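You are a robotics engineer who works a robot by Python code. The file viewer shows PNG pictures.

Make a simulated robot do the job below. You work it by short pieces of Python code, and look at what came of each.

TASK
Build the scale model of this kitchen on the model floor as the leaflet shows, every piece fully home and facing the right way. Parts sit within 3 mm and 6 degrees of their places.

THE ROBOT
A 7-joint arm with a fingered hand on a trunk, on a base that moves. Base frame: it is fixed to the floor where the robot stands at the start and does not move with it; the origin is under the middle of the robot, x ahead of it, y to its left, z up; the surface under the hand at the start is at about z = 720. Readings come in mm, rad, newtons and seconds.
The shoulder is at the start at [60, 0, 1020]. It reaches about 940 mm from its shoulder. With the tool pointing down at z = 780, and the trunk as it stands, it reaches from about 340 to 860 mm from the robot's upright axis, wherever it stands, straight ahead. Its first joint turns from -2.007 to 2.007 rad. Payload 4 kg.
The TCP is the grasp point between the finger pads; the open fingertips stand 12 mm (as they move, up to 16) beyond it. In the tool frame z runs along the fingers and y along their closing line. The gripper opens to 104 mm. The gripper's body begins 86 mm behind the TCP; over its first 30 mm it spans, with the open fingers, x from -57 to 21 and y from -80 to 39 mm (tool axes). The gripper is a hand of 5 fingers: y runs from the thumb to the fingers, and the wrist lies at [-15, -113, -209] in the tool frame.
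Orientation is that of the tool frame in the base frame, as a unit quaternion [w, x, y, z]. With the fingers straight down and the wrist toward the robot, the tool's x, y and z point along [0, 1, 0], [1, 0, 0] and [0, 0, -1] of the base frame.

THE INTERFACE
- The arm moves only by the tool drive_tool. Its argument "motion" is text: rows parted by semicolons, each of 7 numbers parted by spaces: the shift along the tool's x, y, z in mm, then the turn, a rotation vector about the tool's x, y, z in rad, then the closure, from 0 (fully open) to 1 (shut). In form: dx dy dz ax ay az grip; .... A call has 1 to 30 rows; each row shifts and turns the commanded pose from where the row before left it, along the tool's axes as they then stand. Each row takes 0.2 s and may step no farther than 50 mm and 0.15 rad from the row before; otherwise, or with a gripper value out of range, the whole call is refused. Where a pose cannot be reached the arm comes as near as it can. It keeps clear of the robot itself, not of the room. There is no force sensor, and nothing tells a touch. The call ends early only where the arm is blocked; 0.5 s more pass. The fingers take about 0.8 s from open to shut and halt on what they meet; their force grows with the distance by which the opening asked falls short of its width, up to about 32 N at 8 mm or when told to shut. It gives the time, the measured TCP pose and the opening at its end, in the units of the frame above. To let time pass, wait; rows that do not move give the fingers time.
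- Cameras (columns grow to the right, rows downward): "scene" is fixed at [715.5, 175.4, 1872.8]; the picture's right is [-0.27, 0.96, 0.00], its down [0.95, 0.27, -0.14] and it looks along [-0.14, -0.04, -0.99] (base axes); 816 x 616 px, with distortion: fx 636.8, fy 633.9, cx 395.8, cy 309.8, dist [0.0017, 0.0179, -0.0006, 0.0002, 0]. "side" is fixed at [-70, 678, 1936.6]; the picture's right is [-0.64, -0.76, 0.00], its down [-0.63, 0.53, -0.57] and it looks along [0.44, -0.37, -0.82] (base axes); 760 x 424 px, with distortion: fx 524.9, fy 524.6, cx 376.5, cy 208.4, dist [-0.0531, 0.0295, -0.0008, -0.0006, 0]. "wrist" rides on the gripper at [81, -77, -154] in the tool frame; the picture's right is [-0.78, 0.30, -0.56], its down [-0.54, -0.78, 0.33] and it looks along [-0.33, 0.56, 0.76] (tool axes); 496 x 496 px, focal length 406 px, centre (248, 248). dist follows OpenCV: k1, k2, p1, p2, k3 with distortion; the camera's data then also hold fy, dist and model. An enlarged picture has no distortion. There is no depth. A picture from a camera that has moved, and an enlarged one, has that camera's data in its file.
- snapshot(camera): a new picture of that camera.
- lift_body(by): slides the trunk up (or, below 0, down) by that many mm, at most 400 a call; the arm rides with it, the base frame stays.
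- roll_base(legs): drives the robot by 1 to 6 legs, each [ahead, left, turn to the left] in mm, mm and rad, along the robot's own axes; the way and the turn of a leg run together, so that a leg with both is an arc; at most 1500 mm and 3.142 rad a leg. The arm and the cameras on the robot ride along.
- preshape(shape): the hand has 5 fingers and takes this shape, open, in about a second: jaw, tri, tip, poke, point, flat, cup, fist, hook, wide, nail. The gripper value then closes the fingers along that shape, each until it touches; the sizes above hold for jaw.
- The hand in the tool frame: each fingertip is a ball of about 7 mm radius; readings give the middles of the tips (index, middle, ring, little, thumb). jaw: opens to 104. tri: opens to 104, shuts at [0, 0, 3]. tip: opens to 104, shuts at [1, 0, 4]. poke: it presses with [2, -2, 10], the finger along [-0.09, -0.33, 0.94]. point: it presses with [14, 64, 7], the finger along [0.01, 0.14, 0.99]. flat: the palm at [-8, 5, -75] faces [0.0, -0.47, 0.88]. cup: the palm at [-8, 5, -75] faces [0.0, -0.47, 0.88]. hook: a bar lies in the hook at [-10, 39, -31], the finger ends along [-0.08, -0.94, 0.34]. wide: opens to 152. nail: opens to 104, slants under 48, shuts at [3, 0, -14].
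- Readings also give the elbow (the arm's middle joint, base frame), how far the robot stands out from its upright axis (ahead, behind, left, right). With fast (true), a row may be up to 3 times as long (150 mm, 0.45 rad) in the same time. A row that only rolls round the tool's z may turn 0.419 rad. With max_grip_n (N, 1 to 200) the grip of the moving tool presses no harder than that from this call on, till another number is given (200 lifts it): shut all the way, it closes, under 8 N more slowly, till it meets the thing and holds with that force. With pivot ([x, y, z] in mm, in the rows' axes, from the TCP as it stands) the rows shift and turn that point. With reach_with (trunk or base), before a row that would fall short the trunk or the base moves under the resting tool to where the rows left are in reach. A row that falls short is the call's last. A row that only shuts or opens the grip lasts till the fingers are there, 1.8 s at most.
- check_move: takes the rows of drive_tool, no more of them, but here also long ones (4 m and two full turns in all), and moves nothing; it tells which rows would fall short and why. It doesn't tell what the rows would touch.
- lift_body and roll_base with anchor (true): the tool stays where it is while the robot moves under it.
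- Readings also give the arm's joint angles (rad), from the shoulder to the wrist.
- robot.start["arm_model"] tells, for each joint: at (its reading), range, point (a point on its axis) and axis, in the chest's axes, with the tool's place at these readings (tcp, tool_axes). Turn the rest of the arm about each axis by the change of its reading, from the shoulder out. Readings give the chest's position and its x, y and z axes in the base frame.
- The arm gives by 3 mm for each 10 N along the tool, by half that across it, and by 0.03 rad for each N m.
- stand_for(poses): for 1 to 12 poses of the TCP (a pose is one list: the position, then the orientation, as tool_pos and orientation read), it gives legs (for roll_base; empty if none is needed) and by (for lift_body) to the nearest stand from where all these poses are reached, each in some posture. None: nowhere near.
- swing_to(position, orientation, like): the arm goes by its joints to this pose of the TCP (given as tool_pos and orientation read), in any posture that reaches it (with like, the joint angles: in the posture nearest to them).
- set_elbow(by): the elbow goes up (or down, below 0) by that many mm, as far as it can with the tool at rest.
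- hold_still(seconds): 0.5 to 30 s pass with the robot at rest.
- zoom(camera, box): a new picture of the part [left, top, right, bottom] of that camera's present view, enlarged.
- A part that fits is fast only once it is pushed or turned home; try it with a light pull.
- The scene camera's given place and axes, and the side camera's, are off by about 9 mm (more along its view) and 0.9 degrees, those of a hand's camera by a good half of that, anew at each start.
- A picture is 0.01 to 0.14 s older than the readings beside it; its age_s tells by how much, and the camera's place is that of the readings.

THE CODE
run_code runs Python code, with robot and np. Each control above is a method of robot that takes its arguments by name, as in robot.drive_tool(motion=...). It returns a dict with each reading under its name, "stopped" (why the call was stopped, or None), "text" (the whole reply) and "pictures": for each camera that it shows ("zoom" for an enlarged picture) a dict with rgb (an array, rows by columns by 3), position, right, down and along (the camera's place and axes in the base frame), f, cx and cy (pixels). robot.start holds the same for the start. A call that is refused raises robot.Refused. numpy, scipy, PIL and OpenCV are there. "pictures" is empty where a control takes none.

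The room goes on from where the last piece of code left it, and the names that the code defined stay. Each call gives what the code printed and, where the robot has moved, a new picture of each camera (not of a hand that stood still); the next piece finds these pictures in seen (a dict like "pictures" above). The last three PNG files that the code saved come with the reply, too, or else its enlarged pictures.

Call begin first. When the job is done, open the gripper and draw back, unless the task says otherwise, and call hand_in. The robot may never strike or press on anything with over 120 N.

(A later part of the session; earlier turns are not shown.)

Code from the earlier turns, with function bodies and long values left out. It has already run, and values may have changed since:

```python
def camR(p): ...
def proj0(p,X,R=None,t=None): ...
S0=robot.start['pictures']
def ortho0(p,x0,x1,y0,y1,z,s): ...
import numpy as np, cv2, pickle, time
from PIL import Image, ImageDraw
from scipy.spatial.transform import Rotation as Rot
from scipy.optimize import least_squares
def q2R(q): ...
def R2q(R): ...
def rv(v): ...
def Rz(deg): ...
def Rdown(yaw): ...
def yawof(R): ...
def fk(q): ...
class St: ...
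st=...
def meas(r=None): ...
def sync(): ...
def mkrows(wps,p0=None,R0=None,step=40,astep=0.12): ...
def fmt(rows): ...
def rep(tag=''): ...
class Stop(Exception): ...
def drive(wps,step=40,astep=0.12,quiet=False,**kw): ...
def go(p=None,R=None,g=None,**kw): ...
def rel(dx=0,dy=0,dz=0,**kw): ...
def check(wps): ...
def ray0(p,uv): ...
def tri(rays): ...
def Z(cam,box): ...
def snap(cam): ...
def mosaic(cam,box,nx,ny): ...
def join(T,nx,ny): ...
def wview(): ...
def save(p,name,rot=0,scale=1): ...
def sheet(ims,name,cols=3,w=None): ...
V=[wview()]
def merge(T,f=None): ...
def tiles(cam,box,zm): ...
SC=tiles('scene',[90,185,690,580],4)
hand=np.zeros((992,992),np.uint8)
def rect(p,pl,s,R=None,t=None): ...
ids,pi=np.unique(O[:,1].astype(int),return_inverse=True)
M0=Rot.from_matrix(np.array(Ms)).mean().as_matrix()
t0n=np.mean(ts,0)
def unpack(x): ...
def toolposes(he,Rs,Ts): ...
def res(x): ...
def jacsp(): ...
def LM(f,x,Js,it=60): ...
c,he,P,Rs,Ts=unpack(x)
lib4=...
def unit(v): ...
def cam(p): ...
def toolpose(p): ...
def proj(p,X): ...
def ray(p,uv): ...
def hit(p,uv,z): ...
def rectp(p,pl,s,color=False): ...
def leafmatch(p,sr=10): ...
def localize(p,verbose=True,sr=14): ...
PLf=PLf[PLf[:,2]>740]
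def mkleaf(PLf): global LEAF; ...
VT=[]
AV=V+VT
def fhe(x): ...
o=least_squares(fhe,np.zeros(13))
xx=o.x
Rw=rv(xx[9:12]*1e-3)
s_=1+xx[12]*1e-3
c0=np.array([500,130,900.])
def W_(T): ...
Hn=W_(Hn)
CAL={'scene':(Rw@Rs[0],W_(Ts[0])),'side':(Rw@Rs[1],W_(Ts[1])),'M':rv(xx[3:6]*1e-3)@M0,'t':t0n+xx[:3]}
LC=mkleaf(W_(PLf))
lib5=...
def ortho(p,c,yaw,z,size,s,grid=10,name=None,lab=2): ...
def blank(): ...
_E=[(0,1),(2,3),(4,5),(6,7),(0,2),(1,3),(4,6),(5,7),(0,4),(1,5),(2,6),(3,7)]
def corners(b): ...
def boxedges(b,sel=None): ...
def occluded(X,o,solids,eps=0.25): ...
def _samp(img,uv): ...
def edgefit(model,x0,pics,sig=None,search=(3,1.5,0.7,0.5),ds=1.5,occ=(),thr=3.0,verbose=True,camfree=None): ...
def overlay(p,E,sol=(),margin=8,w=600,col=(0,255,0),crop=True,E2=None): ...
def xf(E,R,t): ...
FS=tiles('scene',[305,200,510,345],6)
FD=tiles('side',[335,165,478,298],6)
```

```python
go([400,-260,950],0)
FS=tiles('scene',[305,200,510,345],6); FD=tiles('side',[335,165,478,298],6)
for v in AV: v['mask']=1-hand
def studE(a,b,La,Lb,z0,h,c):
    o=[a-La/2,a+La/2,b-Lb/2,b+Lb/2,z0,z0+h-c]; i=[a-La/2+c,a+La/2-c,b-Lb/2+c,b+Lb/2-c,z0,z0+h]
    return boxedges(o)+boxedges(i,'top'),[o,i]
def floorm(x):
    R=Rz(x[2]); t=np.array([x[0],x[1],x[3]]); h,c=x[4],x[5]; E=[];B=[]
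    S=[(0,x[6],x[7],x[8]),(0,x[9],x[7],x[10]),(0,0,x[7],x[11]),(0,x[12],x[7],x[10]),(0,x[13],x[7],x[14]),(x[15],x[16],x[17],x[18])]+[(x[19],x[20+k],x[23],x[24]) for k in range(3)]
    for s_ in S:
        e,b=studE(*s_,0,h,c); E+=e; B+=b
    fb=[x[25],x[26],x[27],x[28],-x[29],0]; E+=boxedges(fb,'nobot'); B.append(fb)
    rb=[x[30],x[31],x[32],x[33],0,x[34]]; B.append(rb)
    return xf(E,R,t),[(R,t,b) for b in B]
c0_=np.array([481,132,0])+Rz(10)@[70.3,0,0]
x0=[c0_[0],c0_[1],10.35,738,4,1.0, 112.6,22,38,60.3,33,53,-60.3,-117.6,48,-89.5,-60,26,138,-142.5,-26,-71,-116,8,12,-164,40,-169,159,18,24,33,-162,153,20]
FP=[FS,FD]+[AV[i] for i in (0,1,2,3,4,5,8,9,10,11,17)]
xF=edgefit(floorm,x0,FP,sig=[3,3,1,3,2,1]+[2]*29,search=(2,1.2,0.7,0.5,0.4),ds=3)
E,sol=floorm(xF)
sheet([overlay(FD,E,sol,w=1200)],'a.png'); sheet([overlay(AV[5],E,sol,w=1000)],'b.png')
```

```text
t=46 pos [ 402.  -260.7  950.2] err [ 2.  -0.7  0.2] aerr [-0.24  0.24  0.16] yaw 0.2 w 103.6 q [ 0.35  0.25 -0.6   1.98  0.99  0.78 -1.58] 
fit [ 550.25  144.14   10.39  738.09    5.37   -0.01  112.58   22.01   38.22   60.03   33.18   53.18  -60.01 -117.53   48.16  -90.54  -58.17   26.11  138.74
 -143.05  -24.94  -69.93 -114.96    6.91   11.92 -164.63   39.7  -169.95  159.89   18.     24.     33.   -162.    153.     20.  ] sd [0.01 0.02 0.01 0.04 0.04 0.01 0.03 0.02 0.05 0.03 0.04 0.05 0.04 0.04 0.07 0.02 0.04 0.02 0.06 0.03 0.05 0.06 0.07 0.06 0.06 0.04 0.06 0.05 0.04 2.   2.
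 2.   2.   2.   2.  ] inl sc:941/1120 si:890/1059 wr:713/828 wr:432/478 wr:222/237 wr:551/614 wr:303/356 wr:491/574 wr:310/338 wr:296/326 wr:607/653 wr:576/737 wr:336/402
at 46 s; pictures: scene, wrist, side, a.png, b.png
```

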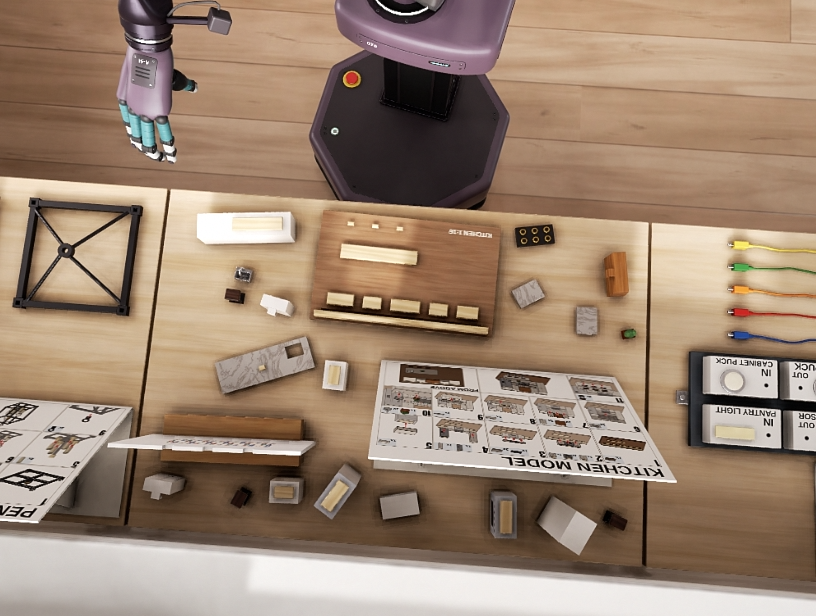

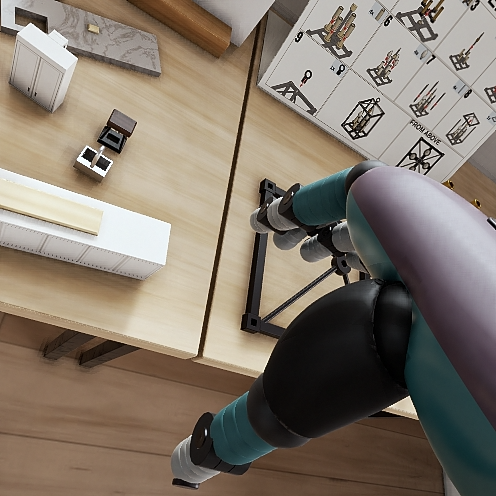

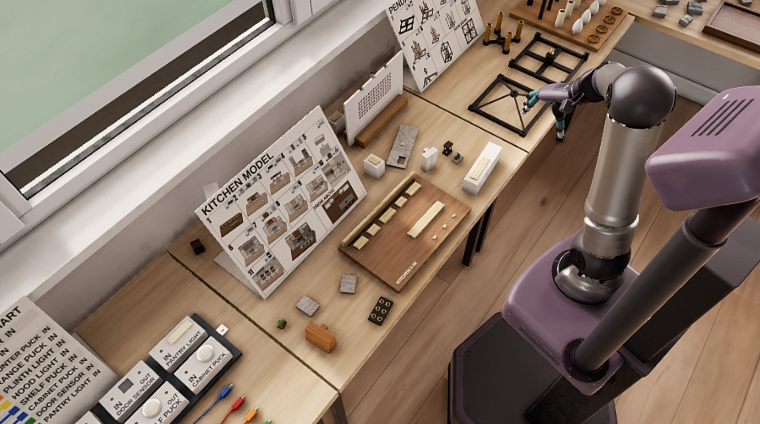

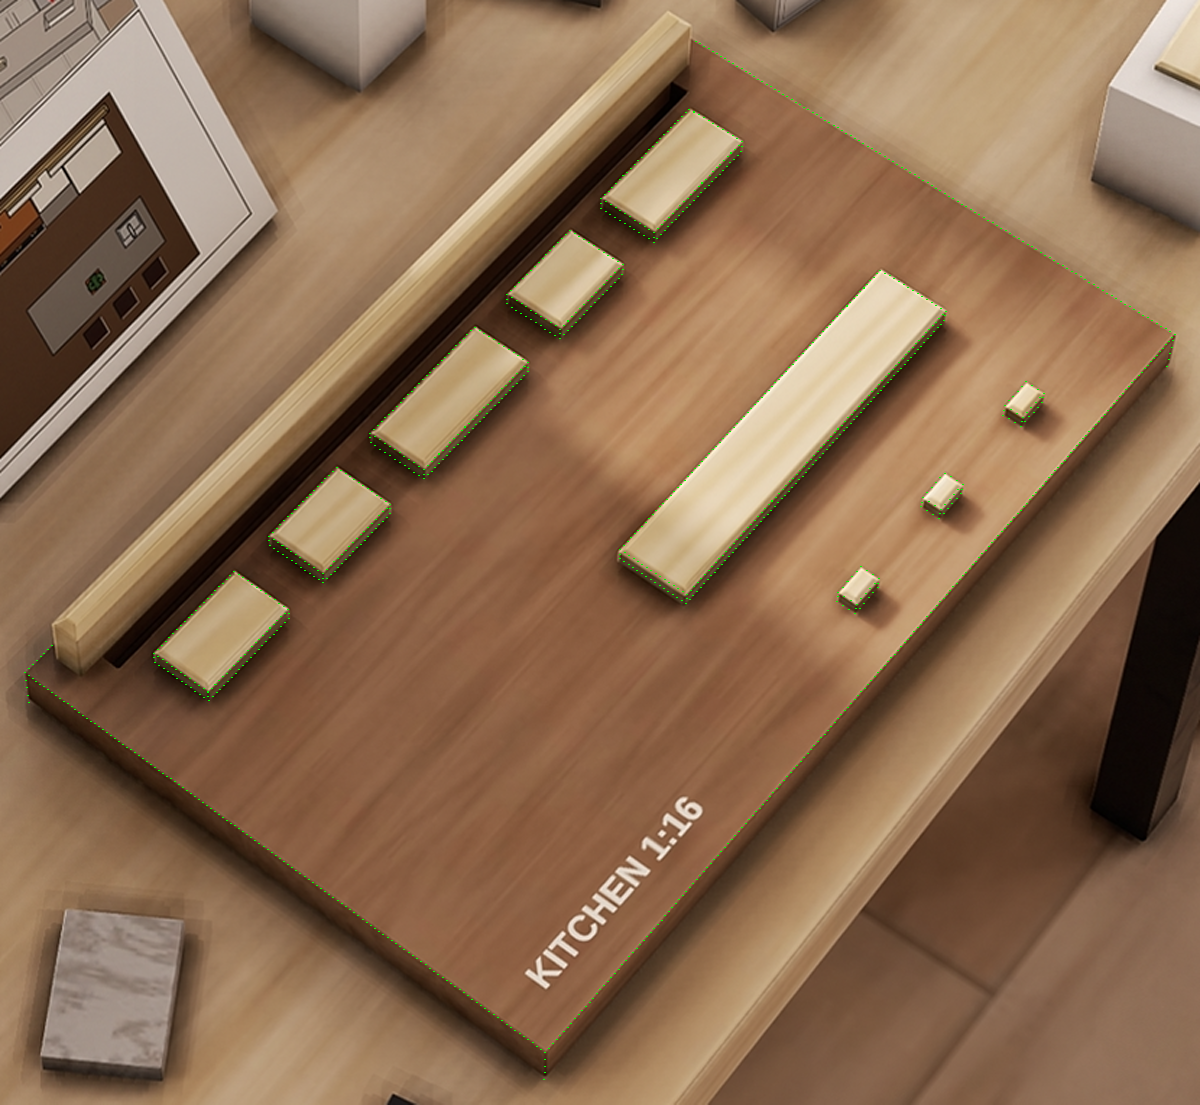

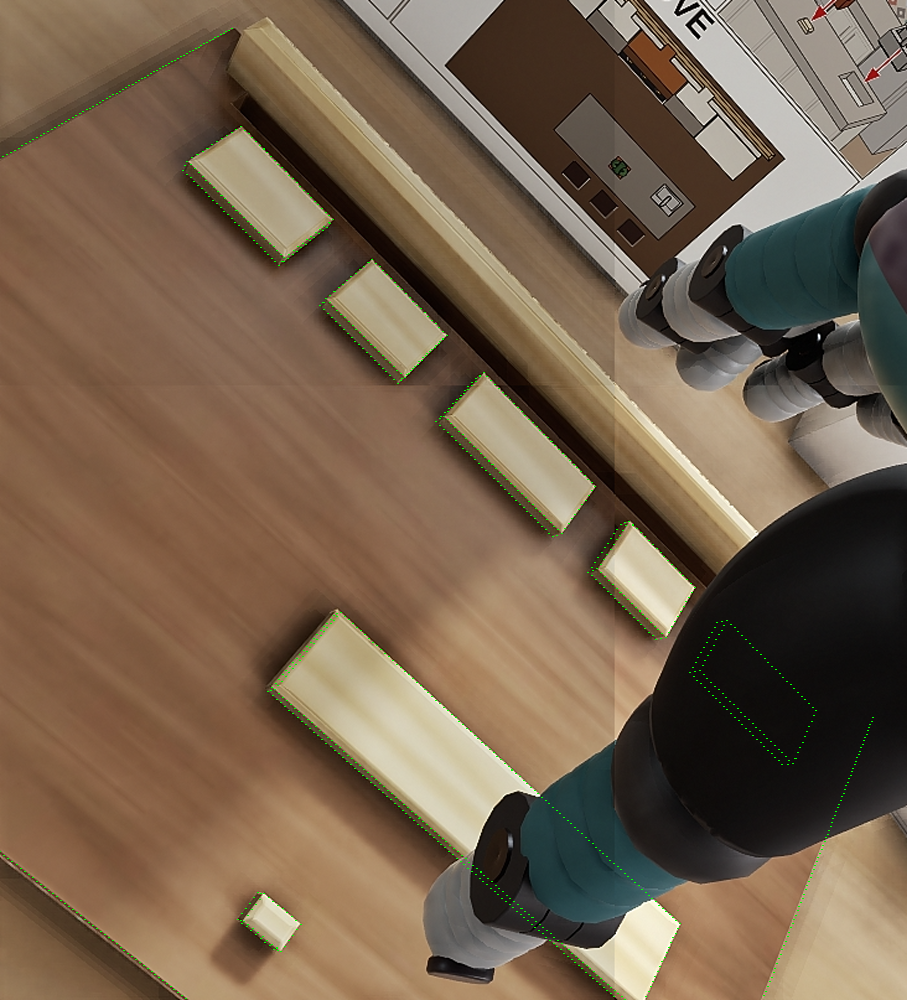

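```python
KO=np.array([xF[0],xF[1],xF[3]]); KY=xF[2]; KR=Rz(KY); ZT=720.1
def K(a,b,z): return KO+KR@np.array([a,b,z],float)
def toK(p): return (np.array(p)-KO)@KR
boxes={'A':[180,200,340,320],'B':[200,310,360,430],'C':[500,215,660,345],'D':[120,410,280,530],'E':[260,420,430,545],'F':[475,455,635,575]}
ZP={k:Z('scene',b) for k,b in boxes.items()}
def un(k,q): h,w=ZP[k]['rgb'].shape[:2]; return (w-q[0]/1.5,h-q[1]/1.5)
G={'up1':('A',[(420,63),(612,118),(585,201),(393,146)],((420,63),(373,25))),
'stool1':('A',[(772,143),(885,160),(870,242),(758,226)],42),
'sink':('A',[(697,292),(812,322),(790,407),(670,378)],((697,292),(683,284))),
'island':('A',[(381,650),(1094,637),(1089,812),(381,828)],((381,650),(346,596))),
'cabA':('B',[(133,303),(291,320),(266,535),(110,519)],((133,303),(116,301))),
'itop':('B',[(349,482),(1048,277),(1108,514),(413,716)],8.7),
'ct1':('C',[(491,74),(634,77),(633,268),(492,264)],8.7),
'ct2':('C',[(861,346),(1025,260),(1090,378),(926,465)],8.7),
'cook':('C',[(789,720),(1050,696),(1064,828),(806,853)],8.7),
'hood':('C',[(270,377),(357,374),(380,653),(291,657)],((357,374),(422,341))),
'plant':('C',[(222,55),(312,39),(326,98),(236,115)],0),
'stool2':('D',[(310,163),(384,203),(328,308),(250,267)],42),
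'up2':('D',[(843,270),(1049,307),(1030,398),(825,362)],((825,362),(727,400))),
'ofc':('E',[(76,234),(339,192),(360,345),(97,386)],((97,386),(102,398))),
'fridge':('E',[(708,191),(839,292),(660,536),(529,436)],((529,436),(495,508))),
'cabB':('E',[(950,307),(1160,314),(1151,472),(943,464)],((943,464),(912,489))),
'stool3':('F',[(92,338),(203,385),(171,472),(58,420)],42),
'pantry':('F',[(430,152),(584,253),(448,489),(292,389)],((584,253),(749,403))),
'range':('F',[(904,279),(1068,284),(1066,607),(903,602)],((1066,607),(1099,638)))}
PG={}
for n,(k,cs,h) in G.items():
    p=ZP[k]
    if not np.isscalar(h):
        b=hit(p,un(k,h[1]),ZT); X,_=tri([ray(p,un(k,h[0])),(b,np.array([0,0,1.]))]); h=X[2]-ZT
    C=np.array([hit(p,un(k,c),ZT+h) for c in cs]); e1=(C[1]-C[0]+C[2]-C[3])/2; e2=(C[3]-C[0]+C[2]-C[1])/2
    if np.linalg.norm(e1)<np.linalg.norm(e2): e1,e2=e2,e1
    yaw=(np.degrees(np.arctan2(e1[1],e1[0]))-90+90)%180-90
    PG[n]=np.r_[C.mean(0)[:2],yaw,np.linalg.norm(e2),np.linalg.norm(e1),h]; print(n,PG[n])
SC6=tiles('scene',[100,200,650,565],6); SD6=tiles('side',[180,45,515,360],6); blank()
```

```text
up1 [615.01 -73.88   0.43  19.95  45.92  65.25]
stool1 [ 620.34 -155.05    8.06   19.68   26.69   42.  ]
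sink [ 576.23 -157.71    2.24   21.55   29.42   13.01]
island [ 493.67 -173.97   17.63   42.71  167.03   51.31]
cabA [705.39  60.86 -79.12  36.09  49.19  46.39]
itop [722.97 -68.64  32.84  57.93 170.53   8.7 ]
ct1 [480.7  467.49 -75.92  36.56  49.55   8.7 ]
ct2 [462.46 352.61  44.25  35.03  48.82   8.7 ]
cook [352.64 336.66  21.96  35.92  68.71   8.7 ]
hood [387.52 493.05 -71.92  22.14  71.56  50.39]
plant [481.66 547.25  26.83  15.74  23.89   0.  ]
stool2 [952.57 -32.51  78.19  19.35  25.65  42.  ]
up2 [ 966.28 -164.85    6.83   19.71   46.15   65.14]
ofc [888.68 233.75  25.21  35.72  63.79  21.12]
fridge [885.49 127.12  69.93  35.67  64.1  131.11]
cabB [918.29  38.52  14.53  35.89  49.17  48.77]
stool3 [806.16 592.99  -7.02  19.81  26.44  42.  ]
pantry [829.76 496.89  73.82  35.63  53.76 153.51]
range [850.8  408.07 -75.17  35.99  68.72  49.34]
at 46 s; pictures: none, as the robot has not moved
```

```python
def pose3(x): return Rz(x[2]),np.array([x[0],x[1],ZT])
def mbox(x):
    R,t=pose3(x); b=[-x[3]/2,x[3]/2,-x[4]/2,x[4]/2,0,x[5]]; E=boxedges(b); B=[b]
    if len(x)>6:
        s=[x[10]-x[6]/2,x[10]+x[6]/2,x[9]-x[7]/2,x[9]+x[7]/2,x[5],x[5]+x[8]]; E+=boxedges(s); B.append(s)
    return xf(E,R,t),[(R,t,b) for b in B]
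PF={}; ims=[]
for n,ex in [('cabA',[20,33,3,0,0]),('cabB',[20,33,3,0,0]),('range',[20,53,3,0,0]),('fridge',[20,48,3,0,0]),('island',[24,90,3,25,0]),('pantry',[]),('ofc',[]),('ct1',[]),('ct2',[]),('cook',[]),('itop',[]),('up1',[]),('up2',[])]:
    x0=np.r_[PG[n],ex]
    if n=='cabA': x0[5]=49
    pics=[SC6]+([SD6] if n in('cabA','island','ct1','ct2','cook','itop','up1','cabB') else [])+([AV[i] for i in (0,4,6,9,10,12,13,17)] if n in('cabA','island','ct1','ct2','cook','itop','up1','fridge') else [])
    print(n,end=' '); PF[n]=edgefit(mbox,x0,pics,sig=[3]*len(x0),search=(2,1.2,0.7,0.5))
    ims.append(overlay(SC6,*mbox(PF[n]),w=300))
sheet(ims,'a.png',5)
save(Z('side',[0,0,400,330]),'b.png',0,1.5)
```

```text
cabA fit [705.37  61.38 -79.41  35.85  49.1   51.79  20.45  33.14   0.3   -0.1   -0.03] sd [0.03 0.02 0.06 0.04 0.06 0.05 0.06 0.08 0.11 0.05 0.04] inl sc:270/422 si:316/419 wr:301/406 wr:365/421 wr:96/117 wr:294/406
cabB fit [917.83  38.87  14.52  35.9   48.95  51.52  18.72  31.87   2.6    0.51  -0.5 ] sd [0.04 0.04 0.09 0.06 0.07 0.11 0.08 0.12 0.2  0.08 0.06] inl sc:279/378 si:216/375
range fit [850.48 407.34 -75.23  35.86  68.78  52.96  20.04  52.12   0.02  -0.15  -0.36] sd [0.05 0.07 0.06 0.06 0.08 0.38 0.05 0.08 0.25 0.06 0.05] inl sc:462/495
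fridge fit [884.93 127.19  70.03  36.04  63.91 134.34  20.    48.27   0.02  -0.39   0.01] sd [0.04 0.03 0.05 0.05 0.07 0.05 0.04 0.07 0.09 0.05 0.03] inl sc:353/440 wr:37/147 wr:193/338 wr:185/313 wr:20/110
island fit [ 493.64 -173.63   17.57   43.02  166.76   52.12   22.94   89.77    0.53   24.33    0.07] sd [0.02 0.03 0.02 0.04 0.06 0.07 0.04 0.09 0.11 0.06 0.03] inl sc:470/539 si:342/525 wr:24/84 wr:411/477 wr:106/336
pantry fit [829.44 496.47  73.67  35.81  54.22 154.74] sd [0.03 0.06 0.08 0.07 0.05 0.23] inl sc:250/258
ofc fit [888.99 233.7   25.07  36.07  64.3   19.87] sd [0.07 0.04 0.08 0.08 0.08 0.49] inl sc:192/234
ct1 fit [480.53 467.56 -75.62  35.82  48.95   8.88] sd [0.03 0.03 0.08 0.05 0.06 0.07] inl sc:153/181 si:136/181 wr:129/180 wr:112/125 wr:159/180
ct2 fit [462.18 352.51  43.39  35.92  48.96   8.78] sd [0.02 0.03 0.08 0.05 0.05 0.07] inl sc:174/183 si:145/182 wr:148/180 wr:158/181 wr:154/181
cook fit [352.32 336.49  22.12  35.72  68.81   9.01] sd [0.02 0.03 0.05 0.04 0.06 0.09] inl sc:196/208 si:163/208 wr:204/210 wr:24/49 wr:67/79
itop fit [723.06 -68.77  32.92  57.99 171.01   8.41] sd [0.03 0.03 0.03 0.05 0.05 0.06] inl sc:217/250 si:212/251 wr:80/85 wr:182/196 wr:89/135 wr:119/190 wr:139/209
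up1 fit [615.11 -73.55   0.02  19.75  45.84  66.7 ] sd [0.02 0.02 0.06 0.04 0.05 0.06] inl sc:221/251 si:145/249 wr:104/160 wr:122/167 wr:176/244 wr:135/249 wr:140/249
up2 fit [ 965.99 -164.68    7.4    20.47   45.94   65.69] sd [0.08 0.11 0.11 0.06 0.11 0.38] inl sc:202/250
at 46 s; pictures: a.png, b.png
```

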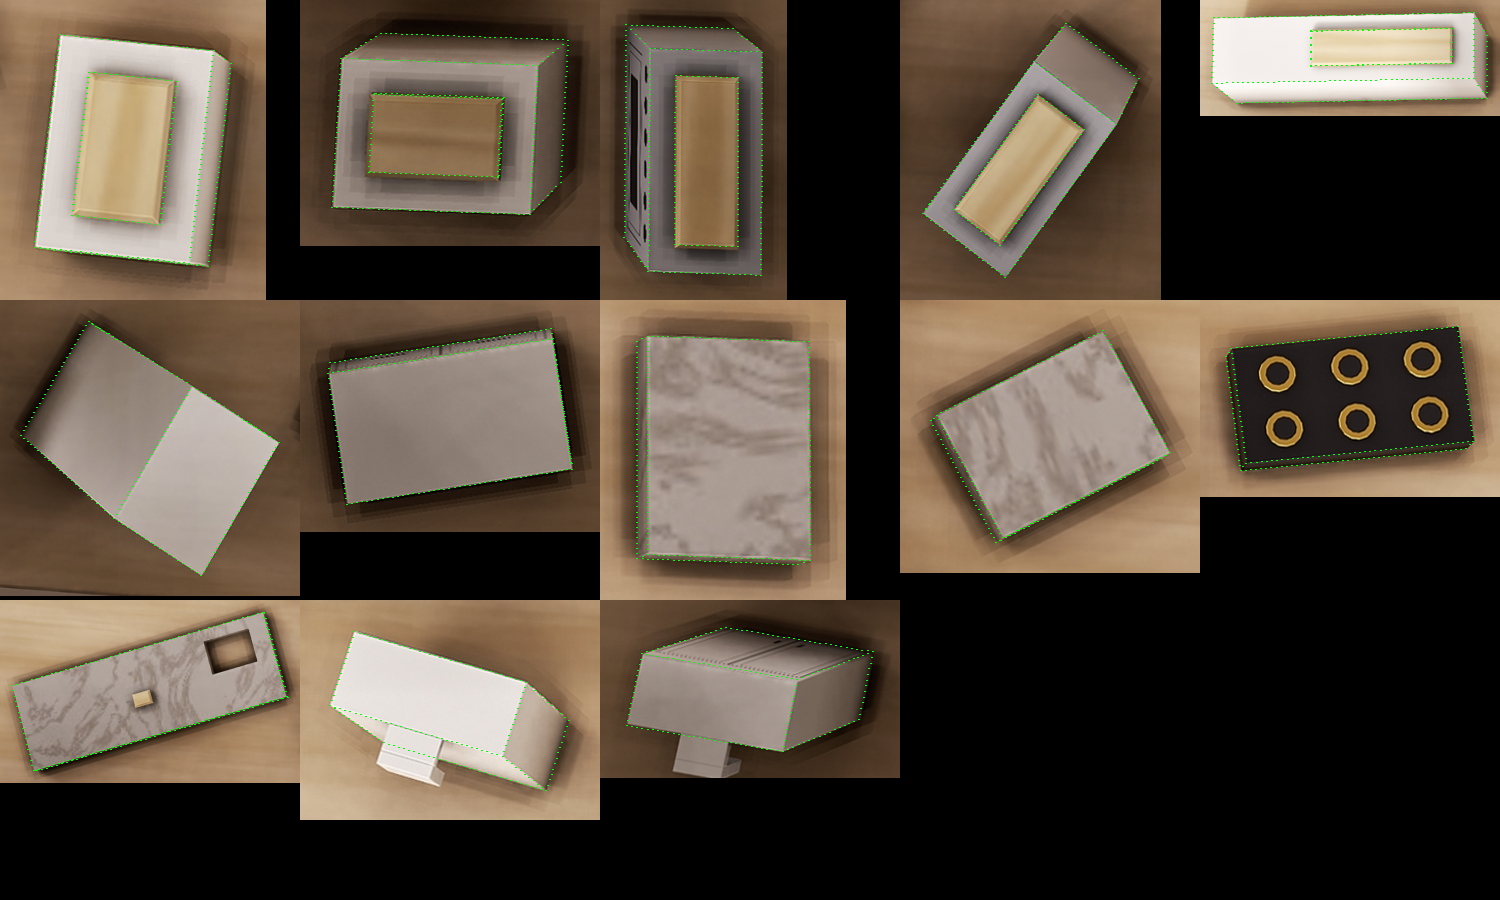

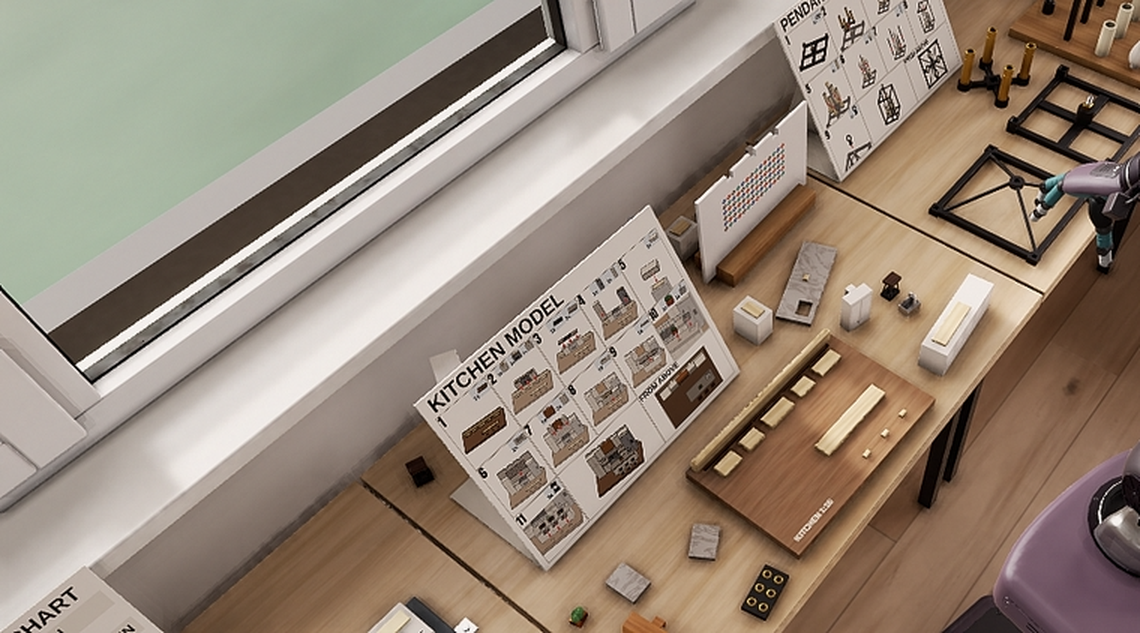

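```python
sc=snap('scene'); sd=snap('side')
a=hit(sc,(168,189),ZT); b=hit(sc,(650,222),ZT); TY=np.degrees(np.arctan2(b[1]-a[1],b[0]-a[0]))-90; print(a,b,TY)
TR_=Rz(TY)
def toT(p): return np.array(p)@TR_
def frT(a,b,z): return TR_@np.array([a,b,z],float)
print('front corners',toT(a),toT(b),'back',toT(hit(sc,(127,527),ZT)),toT(hit(sc,(644,564),ZT)))
print('leaf',toT(LC))
print('base plate',toT(hit(sc,(374,469),ZT+3)),toT(hit(sc,(612,487),ZT+3)))
for n in PF: print(n,toT([PF[n][0],PF[n][1],0])[:2],round(PF[n][2]-TY,1),end='; ')
for n in ('stool2','stool3'): print(n,toT([PG[n][0],PG[n][1],0])[:2])
# profiles along the cross-section plane b=250
for p,nm in ((sc,'b.png'),(sd,'c.png')):
    g,m=rectp(p,(frT(1200,250,1200),-TR_[:,0],np.array([0,0,-1.]),600,500),2,True)
def section(p,b):
    return rectp(p,(frT(1200,b,1200),-TR_[:,0],np.array([0,0,-1.]),600,500),1.6,True)[0]
s1=section(sc,-100); s2=section(sd,600); s3=section(sd,0)
im=Image.fromarray((s1*0.5+s2*0.5).astype(np.uint8)); d=ImageDraw.Draw(im)
for A in range(600,1201,50): d.line([((1200-A)*1.6,0),((1200-A)*1.6,800)],fill=(0,200,200)); d.text(((1200-A)*1.6+2,2),str(A),fill=(255,0,0))
for z in range(700,1201,50): d.line([(0,(1200-z)*1.6),(960,(1200-z)*1.6)],fill=(0,200,200)); d.text((2,(1200-z)*1.6),str(z),fill=(255,0,0))
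im.save('a.png')
```

```text
[ 458.53 -349.16  720.1 ] [264.65 536.52 720.1 ] 12.347897514608334
front corners [ 373.26 -439.14  720.1 ] [373.26 467.51 720.1 ] back [ 991.61 -435.05  720.1 ] [987.52 466.95 720.1 ]
leaf [[818.36 407.76 985.72]
 [817.11 -11.72 985.19]
 [665.69 409.22 721.47]
 [667.33 -11.77 725.96]]
base plate [860.99 -11.41 723.1 ] [861.31 408.02 723.1 ]
cabA [702.18 -90.88] -91.8; cabB [ 904.91 -158.3 ] 2.2; range [917.92 216.05] -87.6; fridge [891.66 -64.99] 57.7; island [ 445.09 -275.18] 5.2; pantry [916.42 307.61] 61.3; ofc [918.4   38.19] 12.7; ct1 [569.4  353.98] -88.0; ct2 [526.88 245.52] 31.0; cook [416.13 253.36] 9.8; itop [ 691.63 -221.81] 20.6; up1 [ 585.15 -203.39] -12.3; up2 [ 908.43 -367.45] -4.9; stool2 [ 923.58 -235.46]
stool3 [914.32 406.87]
at 46 s; pictures: a.png
```

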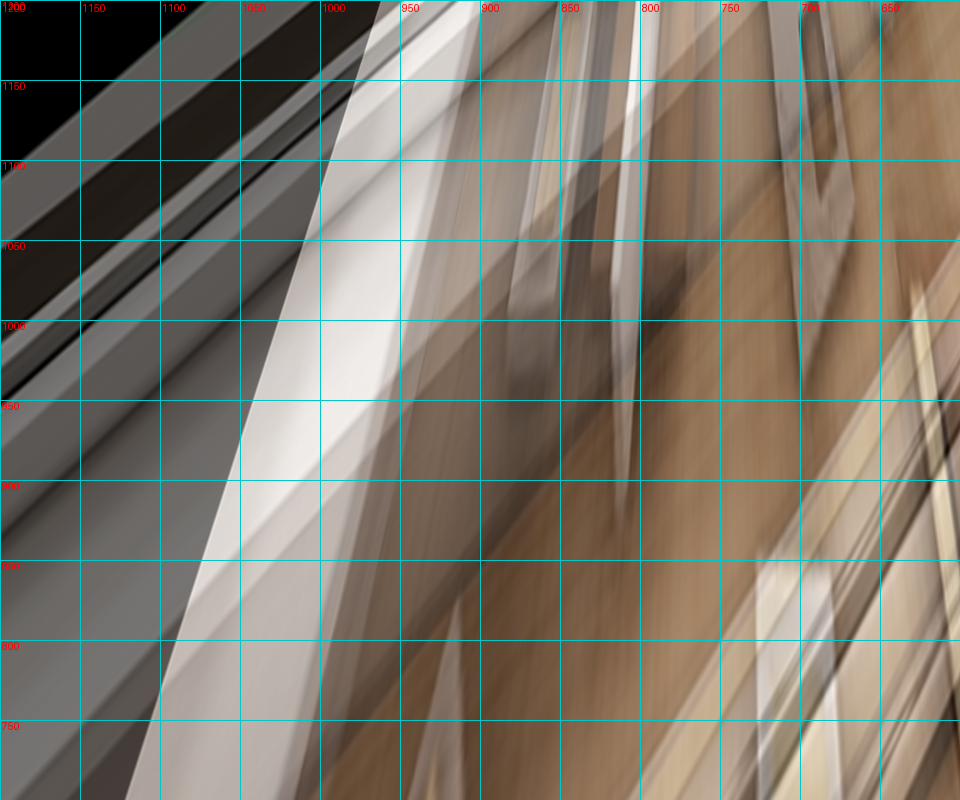

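```python
def toolview(p,pt,Rt,ax,s=2.6):
    # rectified onto a tool plane; ax: 'yz' or 'xz' ; offset plane
    if ax=='yz': pl=(pt+Rt@np.array([-15,-190,-290.]),Rt[:,1],Rt[:,2],290,320); o=(-190,-290)
    else: pl=None
    g,m=rectp(p,pl,s,True); im=Image.fromarray(g); d=ImageDraw.Draw(im,'RGBA')
    for k in range(-180,101,20): x=(k-o[0])*s; d.line([(x,0),(x,im.height)],fill=(0,255,255,90)); d.text((x+2,2),str(k),fill=(255,255,0))
    for k in range(-280,31,20): y=(k-o[1])*s; d.line([(0,y),(im.width,y)],fill=(0,255,255,90)); d.text((2,y),str(k),fill=(255,255,0))
    return np.array(im)
def look(cam_,X,zm=6):
    W,H={'scene':(816,616),'side':(760,424),'wrist':(496,496)}[cam_]
    p=dict(S0[cam_]); p['cam']=cam_
    if cam_=='wrist':
        pt,Rt_=meas(); p['Rt']=(Rt_@CAL['M'],pt+Rt_@CAL['t'])
    u,v=proj(p,X)[0]; w,h=W/zm,H/zm; u=np.clip(u-w/2,0,W-w); v=np.clip(v-h/2,0,H-h)
    return Z(cam_,[u,v,u+w,v+h])
# lay the hand on its side, so that the scene camera sees the tool's y-z plane
Rside=np.array([[0,0,1.],[0,1,0],[1,0,0]]); Rside=np.array([[0,0,1],[0,-1,0],[1,0,0.]])
Rside=Rz(25)@Rside
print(np.linalg.det(Rside)); check([([560,60,1100],Rdown(0),0),([600,100,1100],Rside,0)])
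Rside2=Rz(-25)@np.array([[0,0,1],[0,1,0],[-1,0,0.]]); check([([560,60,1100],Rdown(0),0),([600,100,1100],Rside2,0)]); blank()
```

```text
1.0000000000000002
every row is in reach
fingertips at the last pose, as now bent (base frame): [[626.0, 50.0, 1106.0], [628.0, 50.0, 1089.0], [624.0, 48.0, 1072.0], [606.0, 42.0, 1057.0], [576.0, 156.0, 1100.0]]
every row is in reach
fingertips at the last pose, as now bent (base frame): [[626.0, 153.0, 1094.0], [628.0, 153.0, 1111.0], [624.0, 155.0, 1128.0], [606.0, 161.0, 1143.0], [576.0, 47.0, 1100.0]]
at 46 s; pictures: scene, wrist, side
```

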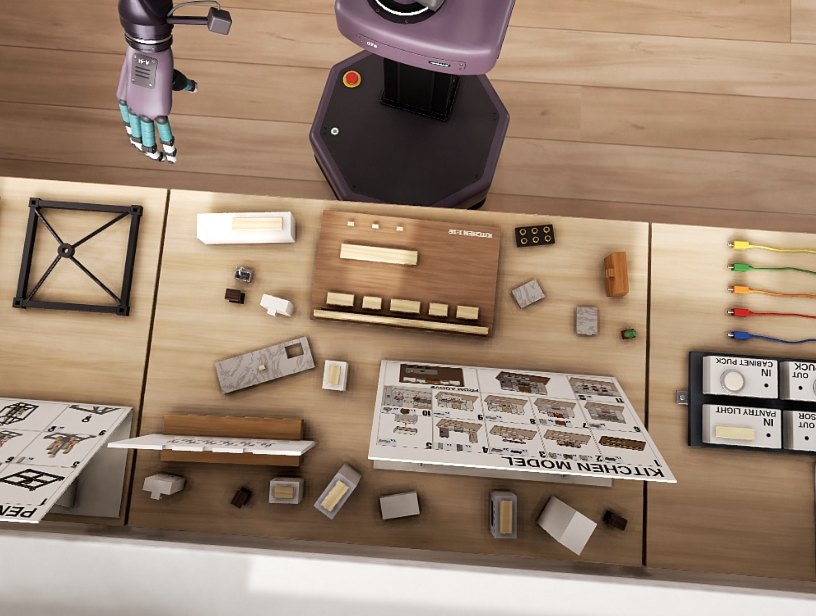

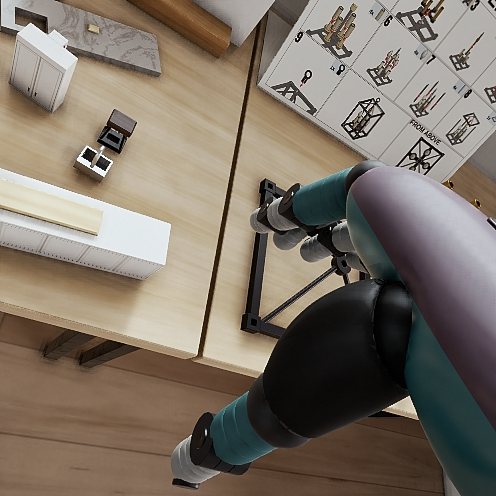

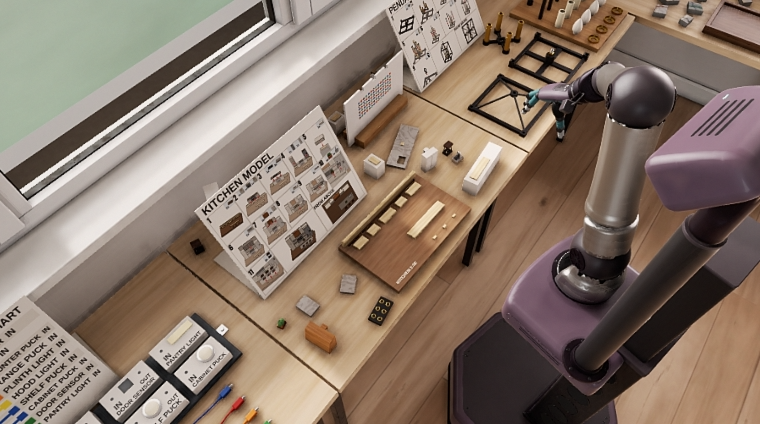

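```python
drive([([560,60,1150],Rdown(0),0),([680,160,1150],Rside,0)])
pt,Rt_=meas()
p=look('scene',pt+Rt_@[0,-50,-130],1.6); save(toolview(p,pt,Rt_,'yz'),'a.png')
FT={}; ims=[]
def fview(p,pt,Rt,s=2.6):
    g,m=rectp(p,(pt+Rt@np.array([0,-80,-110.]),Rt[:,1],Rt[:,2],165,135),s,True); im=Image.fromarray(g); d=ImageDraw.Draw(im,'RGBA')
    for k in range(-80,81,20): x=(k+80)*s; d.line([(x,0),(x,im.height)],fill=(0,255,255,90)); d.text((x+2,2),str(k),fill=(255,255,0))
    for k in range(-100,21,20): y=(k+110)*s; d.line([(0,y),(im.width,y)],fill=(0,255,255,90)); d.text((2,y),str(k),fill=(255,255,0))
    return np.array(im)
for sh in ('tri','tip','nail'):
    st.r=robot.preshape(shape=sh); st.g=0
    for g in (0,0.25,0.5,0.65,0.8,0.93):
        go(g=g,quiet=True); FT[sh,g]=(st.r['gripper_width'],np.array(st.r['fingertips'])); print(sh,g,st.r['gripper_width'],st.r['fingertips'])
        if g in (0.25,0.65,0.93): ims.append(fview(look('scene',pt+Rt_@[0,0,-45],4),pt,Rt_))
    go(g=0,quiet=True)
sheet(ims,'b.png',3)
```

```text
t=52 pos [ 678.8  162.  1150.8] err [-1.2  2.   0.8] aerr [-0.06 -0.1  -0.09] yaw -65.1 w 103.6 q [-1.37  0.97 -1.45  1.8   0.54 -0.26  2.02] 
tri 0 102.2 [[9.1, 57.7, 3.0], [-9.2, 58.4, 3.7], [-24.5, -6.3, -55.4], [-35.9, -7.6, -60.8], [-0.4, -60.7, 2.0]]
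tri 0.25 78.5 [[9.1, 46.5, 3.4], [-8.2, 46.0, 3.7], [-24.5, -6.3, -55.4], [-36.3, -8.3, -62.1], [0.0, -46.2, 2.6]]
tri 0.5 52.1 [[8.7, 32.8, 3.6], [-8.7, 32.6, 4.2], [-24.5, -6.3, -55.4], [-37.1, -9.1, -62.4], [-0.6, -34.3, 2.9]]
tri 0.65 36.2 [[9.2, 25.3, 3.7], [-8.4, 24.4, 3.3], [-24.5, -6.3, -55.4], [-37.4, -8.0, -60.6], [-0.5, -25.7, 2.8]]
tri 0.8 19.7 [[9.9, 17.3, 3.6], [-8.7, 17.2, 3.9], [-24.5, -6.3, -55.4], [-36.0, -8.5, -62.6], [0.3, -17.6, 3.2]]
tri 0.93 6.3 [[8.0, 9.9, 4.4], [-8.5, 10.1, 3.7], [-24.5, -6.3, -55.4], [-36.0, -8.5, -62.6], [0.6, -10.6, 3.1]]
tip 0 103.2 [[0.0, 57.6, 3.1], [-8.5, -3.5, -47.4], [-24.5, -6.3, -55.4], [-37.3, -8.3, -62.3], [-0.7, -59.8, 1.6]]
tip 0.25 76.9 [[1.1, 46.5, 3.6], [-8.5, -3.5, -47.4], [-24.5, -6.3, -55.4], [-36.4, -9.1, -62.1], [0.1, -47.6, 3.5]]
tip 0.5 51.3 [[1.6, 32.5, 4.1], [-8.9, -4.8, -47.9], [-24.5, -6.3, -55.4], [-36.0, -7.7, -60.7], [0.1, -33.1, 2.2]]
tip 0.65 37.5 [[-0.6, 24.7, 4.0], [-8.9, -4.8, -47.9], [-24.5, -6.3, -55.4], [-36.5, -8.2, -62.2], [-0.2, -24.5, 3.2]]
tip 0.8 18.3 [[0.1, 17.4, 3.4], [-9.1, -3.7, -47.4], [-25.3, -7.6, -55.8], [-36.5, -8.2, -62.2], [0.2, -18.5, 2.4]]
tip 0.93 6.7 [[0.6, 9.9, 4.1], [-8.6, -3.6, -47.9], [-25.3, -7.6, -55.8], [-36.5, -8.2, -62.2], [-0.5, -12.5, 2.8]]
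nail 0 91.5 [[0.5, 58.6, 1.7], [-9.1, -3.8, -47.3], [-25.3, -7.6, -55.8], [-36.5, -8.2, -62.2], [0.5, -60.0, 0.3]]
nail 0.25 80.2 [[0.8, 46.2, 4.0], [-9.1, -3.8, -47.3], [-24.8, -7.4, -55.3], [-36.2, -8.1, -62.1], [-0.7, -46.2, 3.2]]
nail 0.5 52.7 [[1.1, 28.4, -10.8], [-9.5, -4.5, -47.4], [-24.8, -6.5, -56.3], [-36.2, -8.1, -62.1], [-0.5, -31.2, -9.7]]
nail 0.65 36.1 [[1.8, 24.3, -14.2], [-8.9, -3.9, -47.2], [-25.0, -6.5, -55.3], [-36.8, -8.0, -61.5], [1.4, -25.4, -15.2]]
nail 0.8 20.7 [[3.0, 14.8, -14.8], [-9.0, -3.9, -48.6], [-24.9, -7.3, -56.1], [-36.3, -8.2, -61.8], [1.9, -17.9, -16.2]]
nail 0.93 6.9 [[3.8, 10.3, -12.9], [-9.5, -3.4, -46.3], [-24.9, -7.3, -56.1], [-36.9, -8.8, -61.9], [3.2, -12.3, -15.1]]
at 91 s; pictures: scene, wrist, side, a.png, b.png
```

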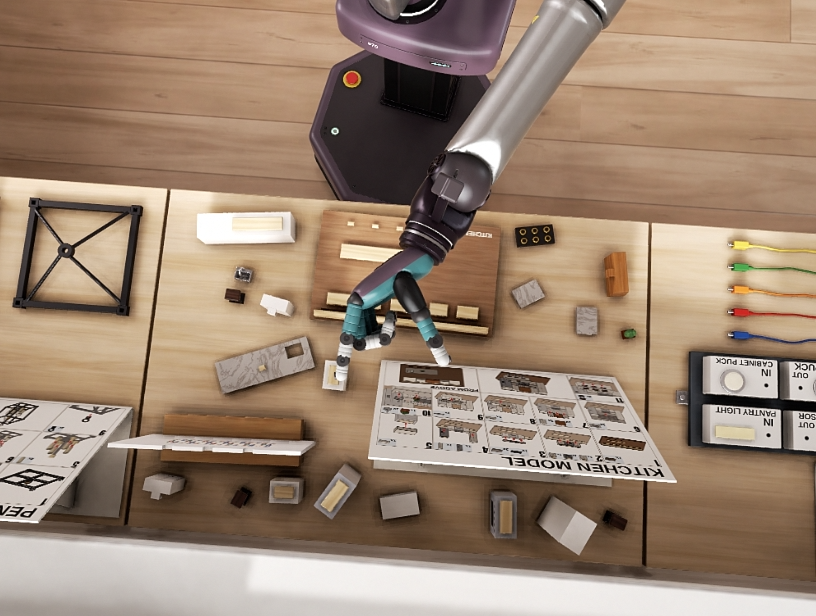

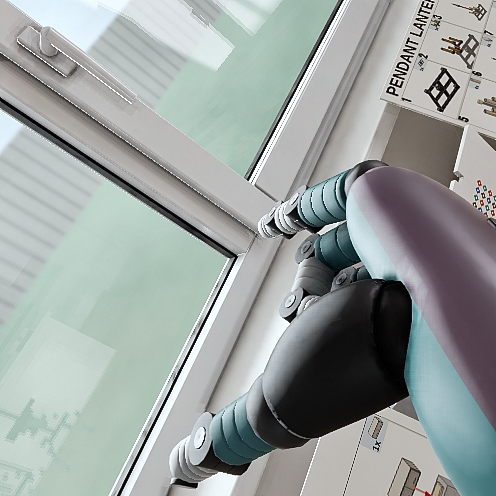

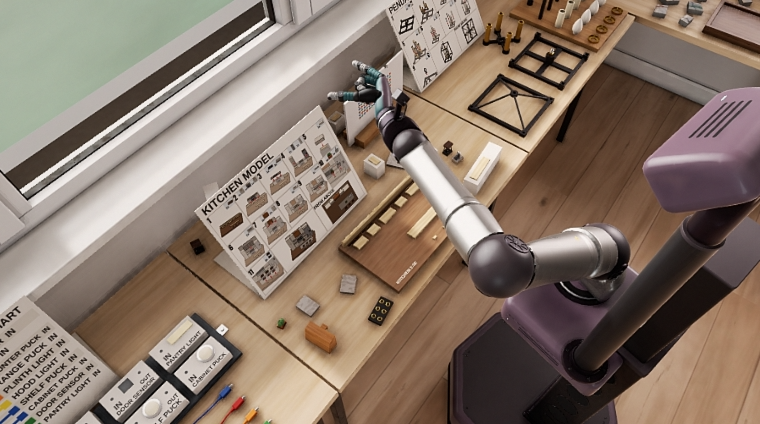

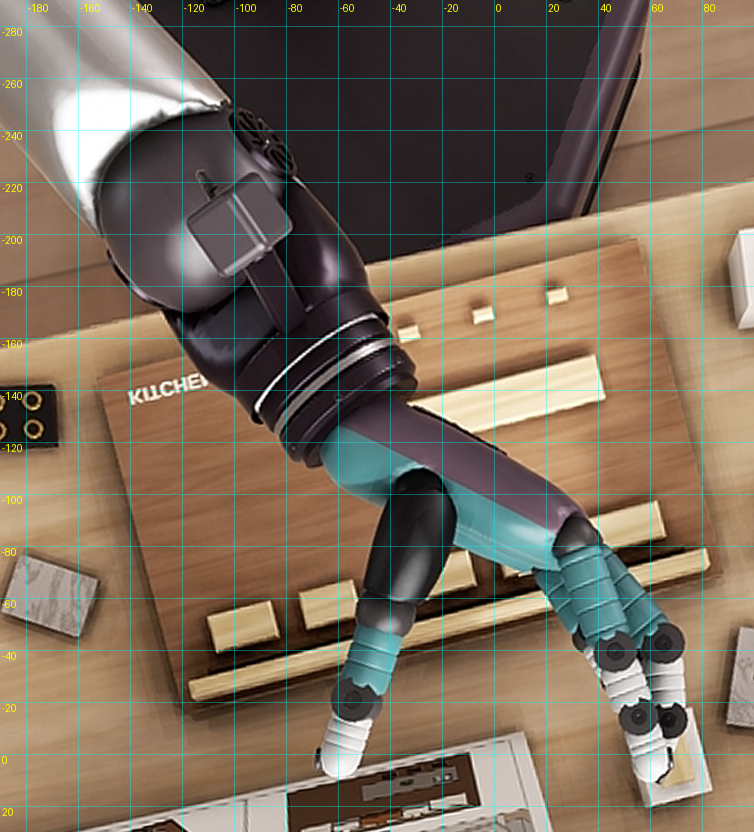

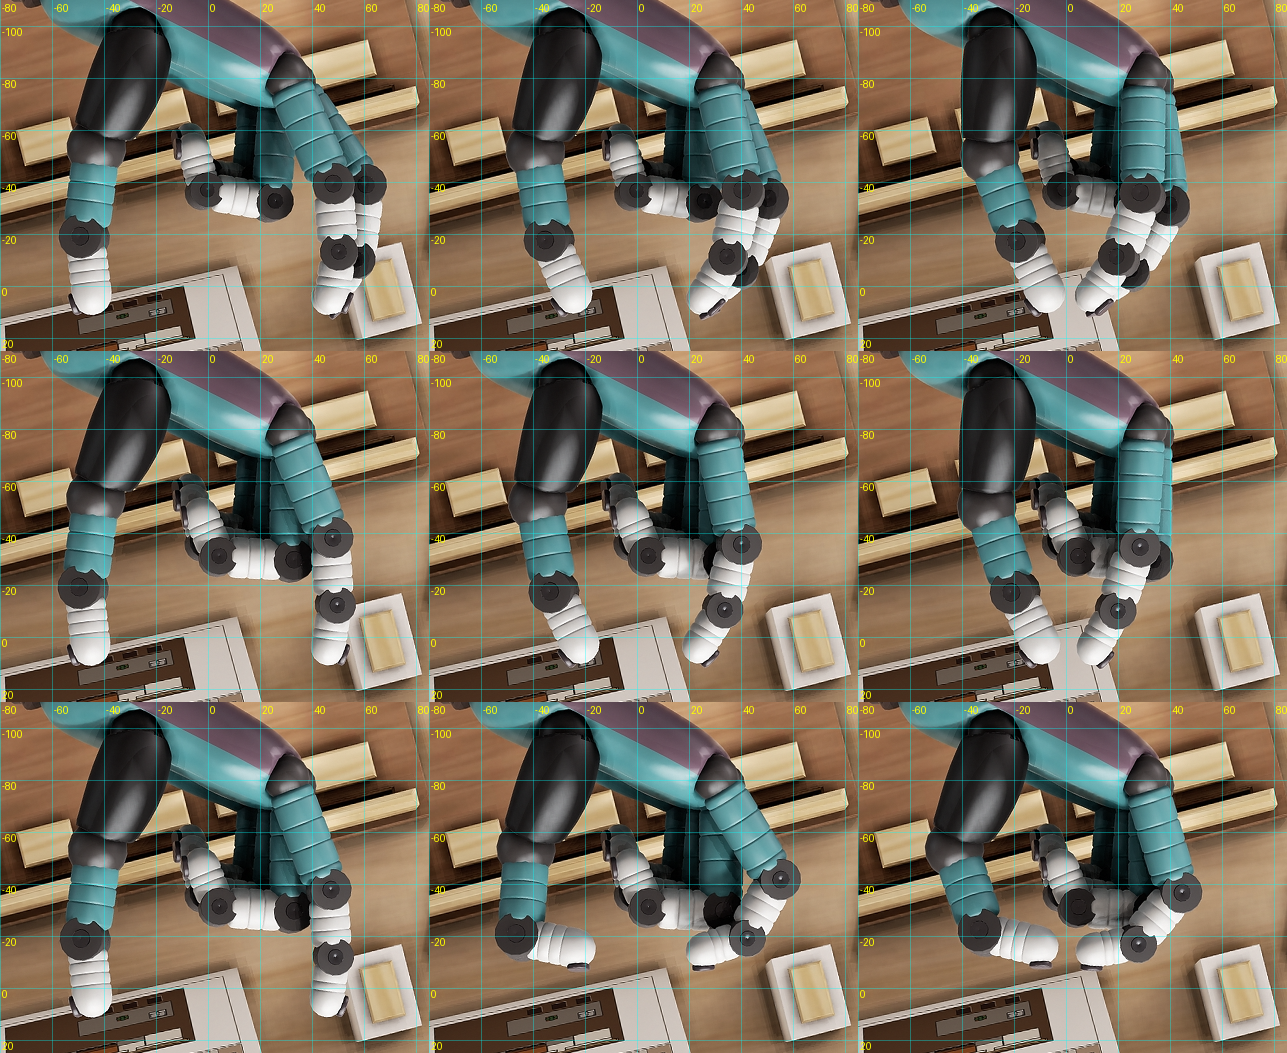

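```python
st.r=robot.preshape(shape='tri'); st.g=0
lib6=r'''
def caps(w=50,shape='tri'):
    """capsules in the tool frame: (a,b,r)"""
    h=w/2+7; C=[]
    C.append(((-15,-113,-209),(-15,-113,-209),45))
    C.append(((-15,-95,-185),(-15,-75,-158),41))
    C.append(((-15,-62,-141),(-15,-62,-141),35))
    for x in (8,-15,-40): C.append(((x*0.6-6,-48,-118),(x,22,-84),17))
    C.append(((-15,-74,-157),(80,-80,-163),9))
    C.append(((90,-84,-166),(90,-84,-166),24))
    C.append(((6,-28,-98),(3,-37-h*0.15,-55),17))
    C.append(((3,-37-h*0.15,-55),(0,-14-h*0.78,-18),9.5)); C.append(((0,-14-h*0.78,-18),(0,-h,3),7.5))
    fx={'tri':[(9,0),(-9,9)],'tip':[(1,0)]}[shape]
    for x,o in fx:
        k=(x,24+h*0.52+o,-37); m=(x,10+h*0.88+o*0.8,-11)
        C+=[((x*0.6+3,30,-82),k,10),(k,m,8.5),(m,(x,h,3.5),7.5)]
    for x in ([-26,-41] if shape=='tri' else [-9,-26,-41]):
        C+=[((x,22,-78),(x,28,-32),9),((x,28,-32),(x,2,-33),8.5)]
    return C
def spheres(C,d=7):
    P=[];r=[]
    for a,b,rr in C:
        a=np.array(a,float); b=np.array(b,float); n=max(1,int(np.ceil(np.linalg.norm(b-a)/max(d,rr*0.5)))+1)
        for t in np.linspace(0,1,n): P.append(a+(b-a)*t); r.append(rr)
    return np.array(P),np.array(r,float)
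def drawsph(p,P,r):
    im=p['rgb'].copy(); m=np.zeros(im.shape[:2],np.uint8); R,t=cam(p)
    for q,X,rr in zip(proj(p,P),P,r): cv2.circle(m,(int(q[0]),int(q[1])),int(rr*p['f']/((X-t)@R[:,2])),1,-1)
    cs,_=cv2.findContours(m,cv2.RETR_LIST,cv2.CHAIN_APPROX_NONE); cv2.drawContours(im,cs,-1,(0,255,0),1); return im
def armpts(r=None):
    r=r or st.r; Rc=np.array(r['chest axes']).T; return fk(r['joint angles'])[2]@Rc.T+np.array(r['chest position'])
'''
open('lib6.py','w').write(lib6); exec(lib6)
go(g=0.5,quiet=True)
def showarm(zs=(1.6,2.2)):
    pt,Rt_=meas(); P_,r_=spheres(caps(52)); P_=P_@Rt_.T+pt; A=armpts()
    P2,r2=spheres([(A[5],A[5]*0.5+A[3]*0.5,42),(A[5]*0.5+A[3]*0.5,A[3],50),(A[3],A[3],62)])
    return [drawsph(look(c_,pt+Rt_@[0,-50,-130],z_),np.vstack([P_,P2]),np.r_[r_,r2]) for c_,z_ in zip(('scene','side'),zs)]
ims=showarm()
go([640,130,1100],Rdown(10)@rv([-0.9,0,0])); ims+=showarm()
sheet([ims[0],ims[2]],'a.png',2,700); sheet([ims[1],ims[3]],'b.png',2,700)
```

```text
t=97 pos [ 638.4  131.6 1100.7] err [-1.6  1.6  0.7] aerr [0.02 0.07 0.01] yaw 10.0 w 51.4 q [-1.3   1.07 -1.66  2.   -0.41 -0.87  1.42]
at 97 s; pictures: scene, wrist, side, a.png, b.png
```

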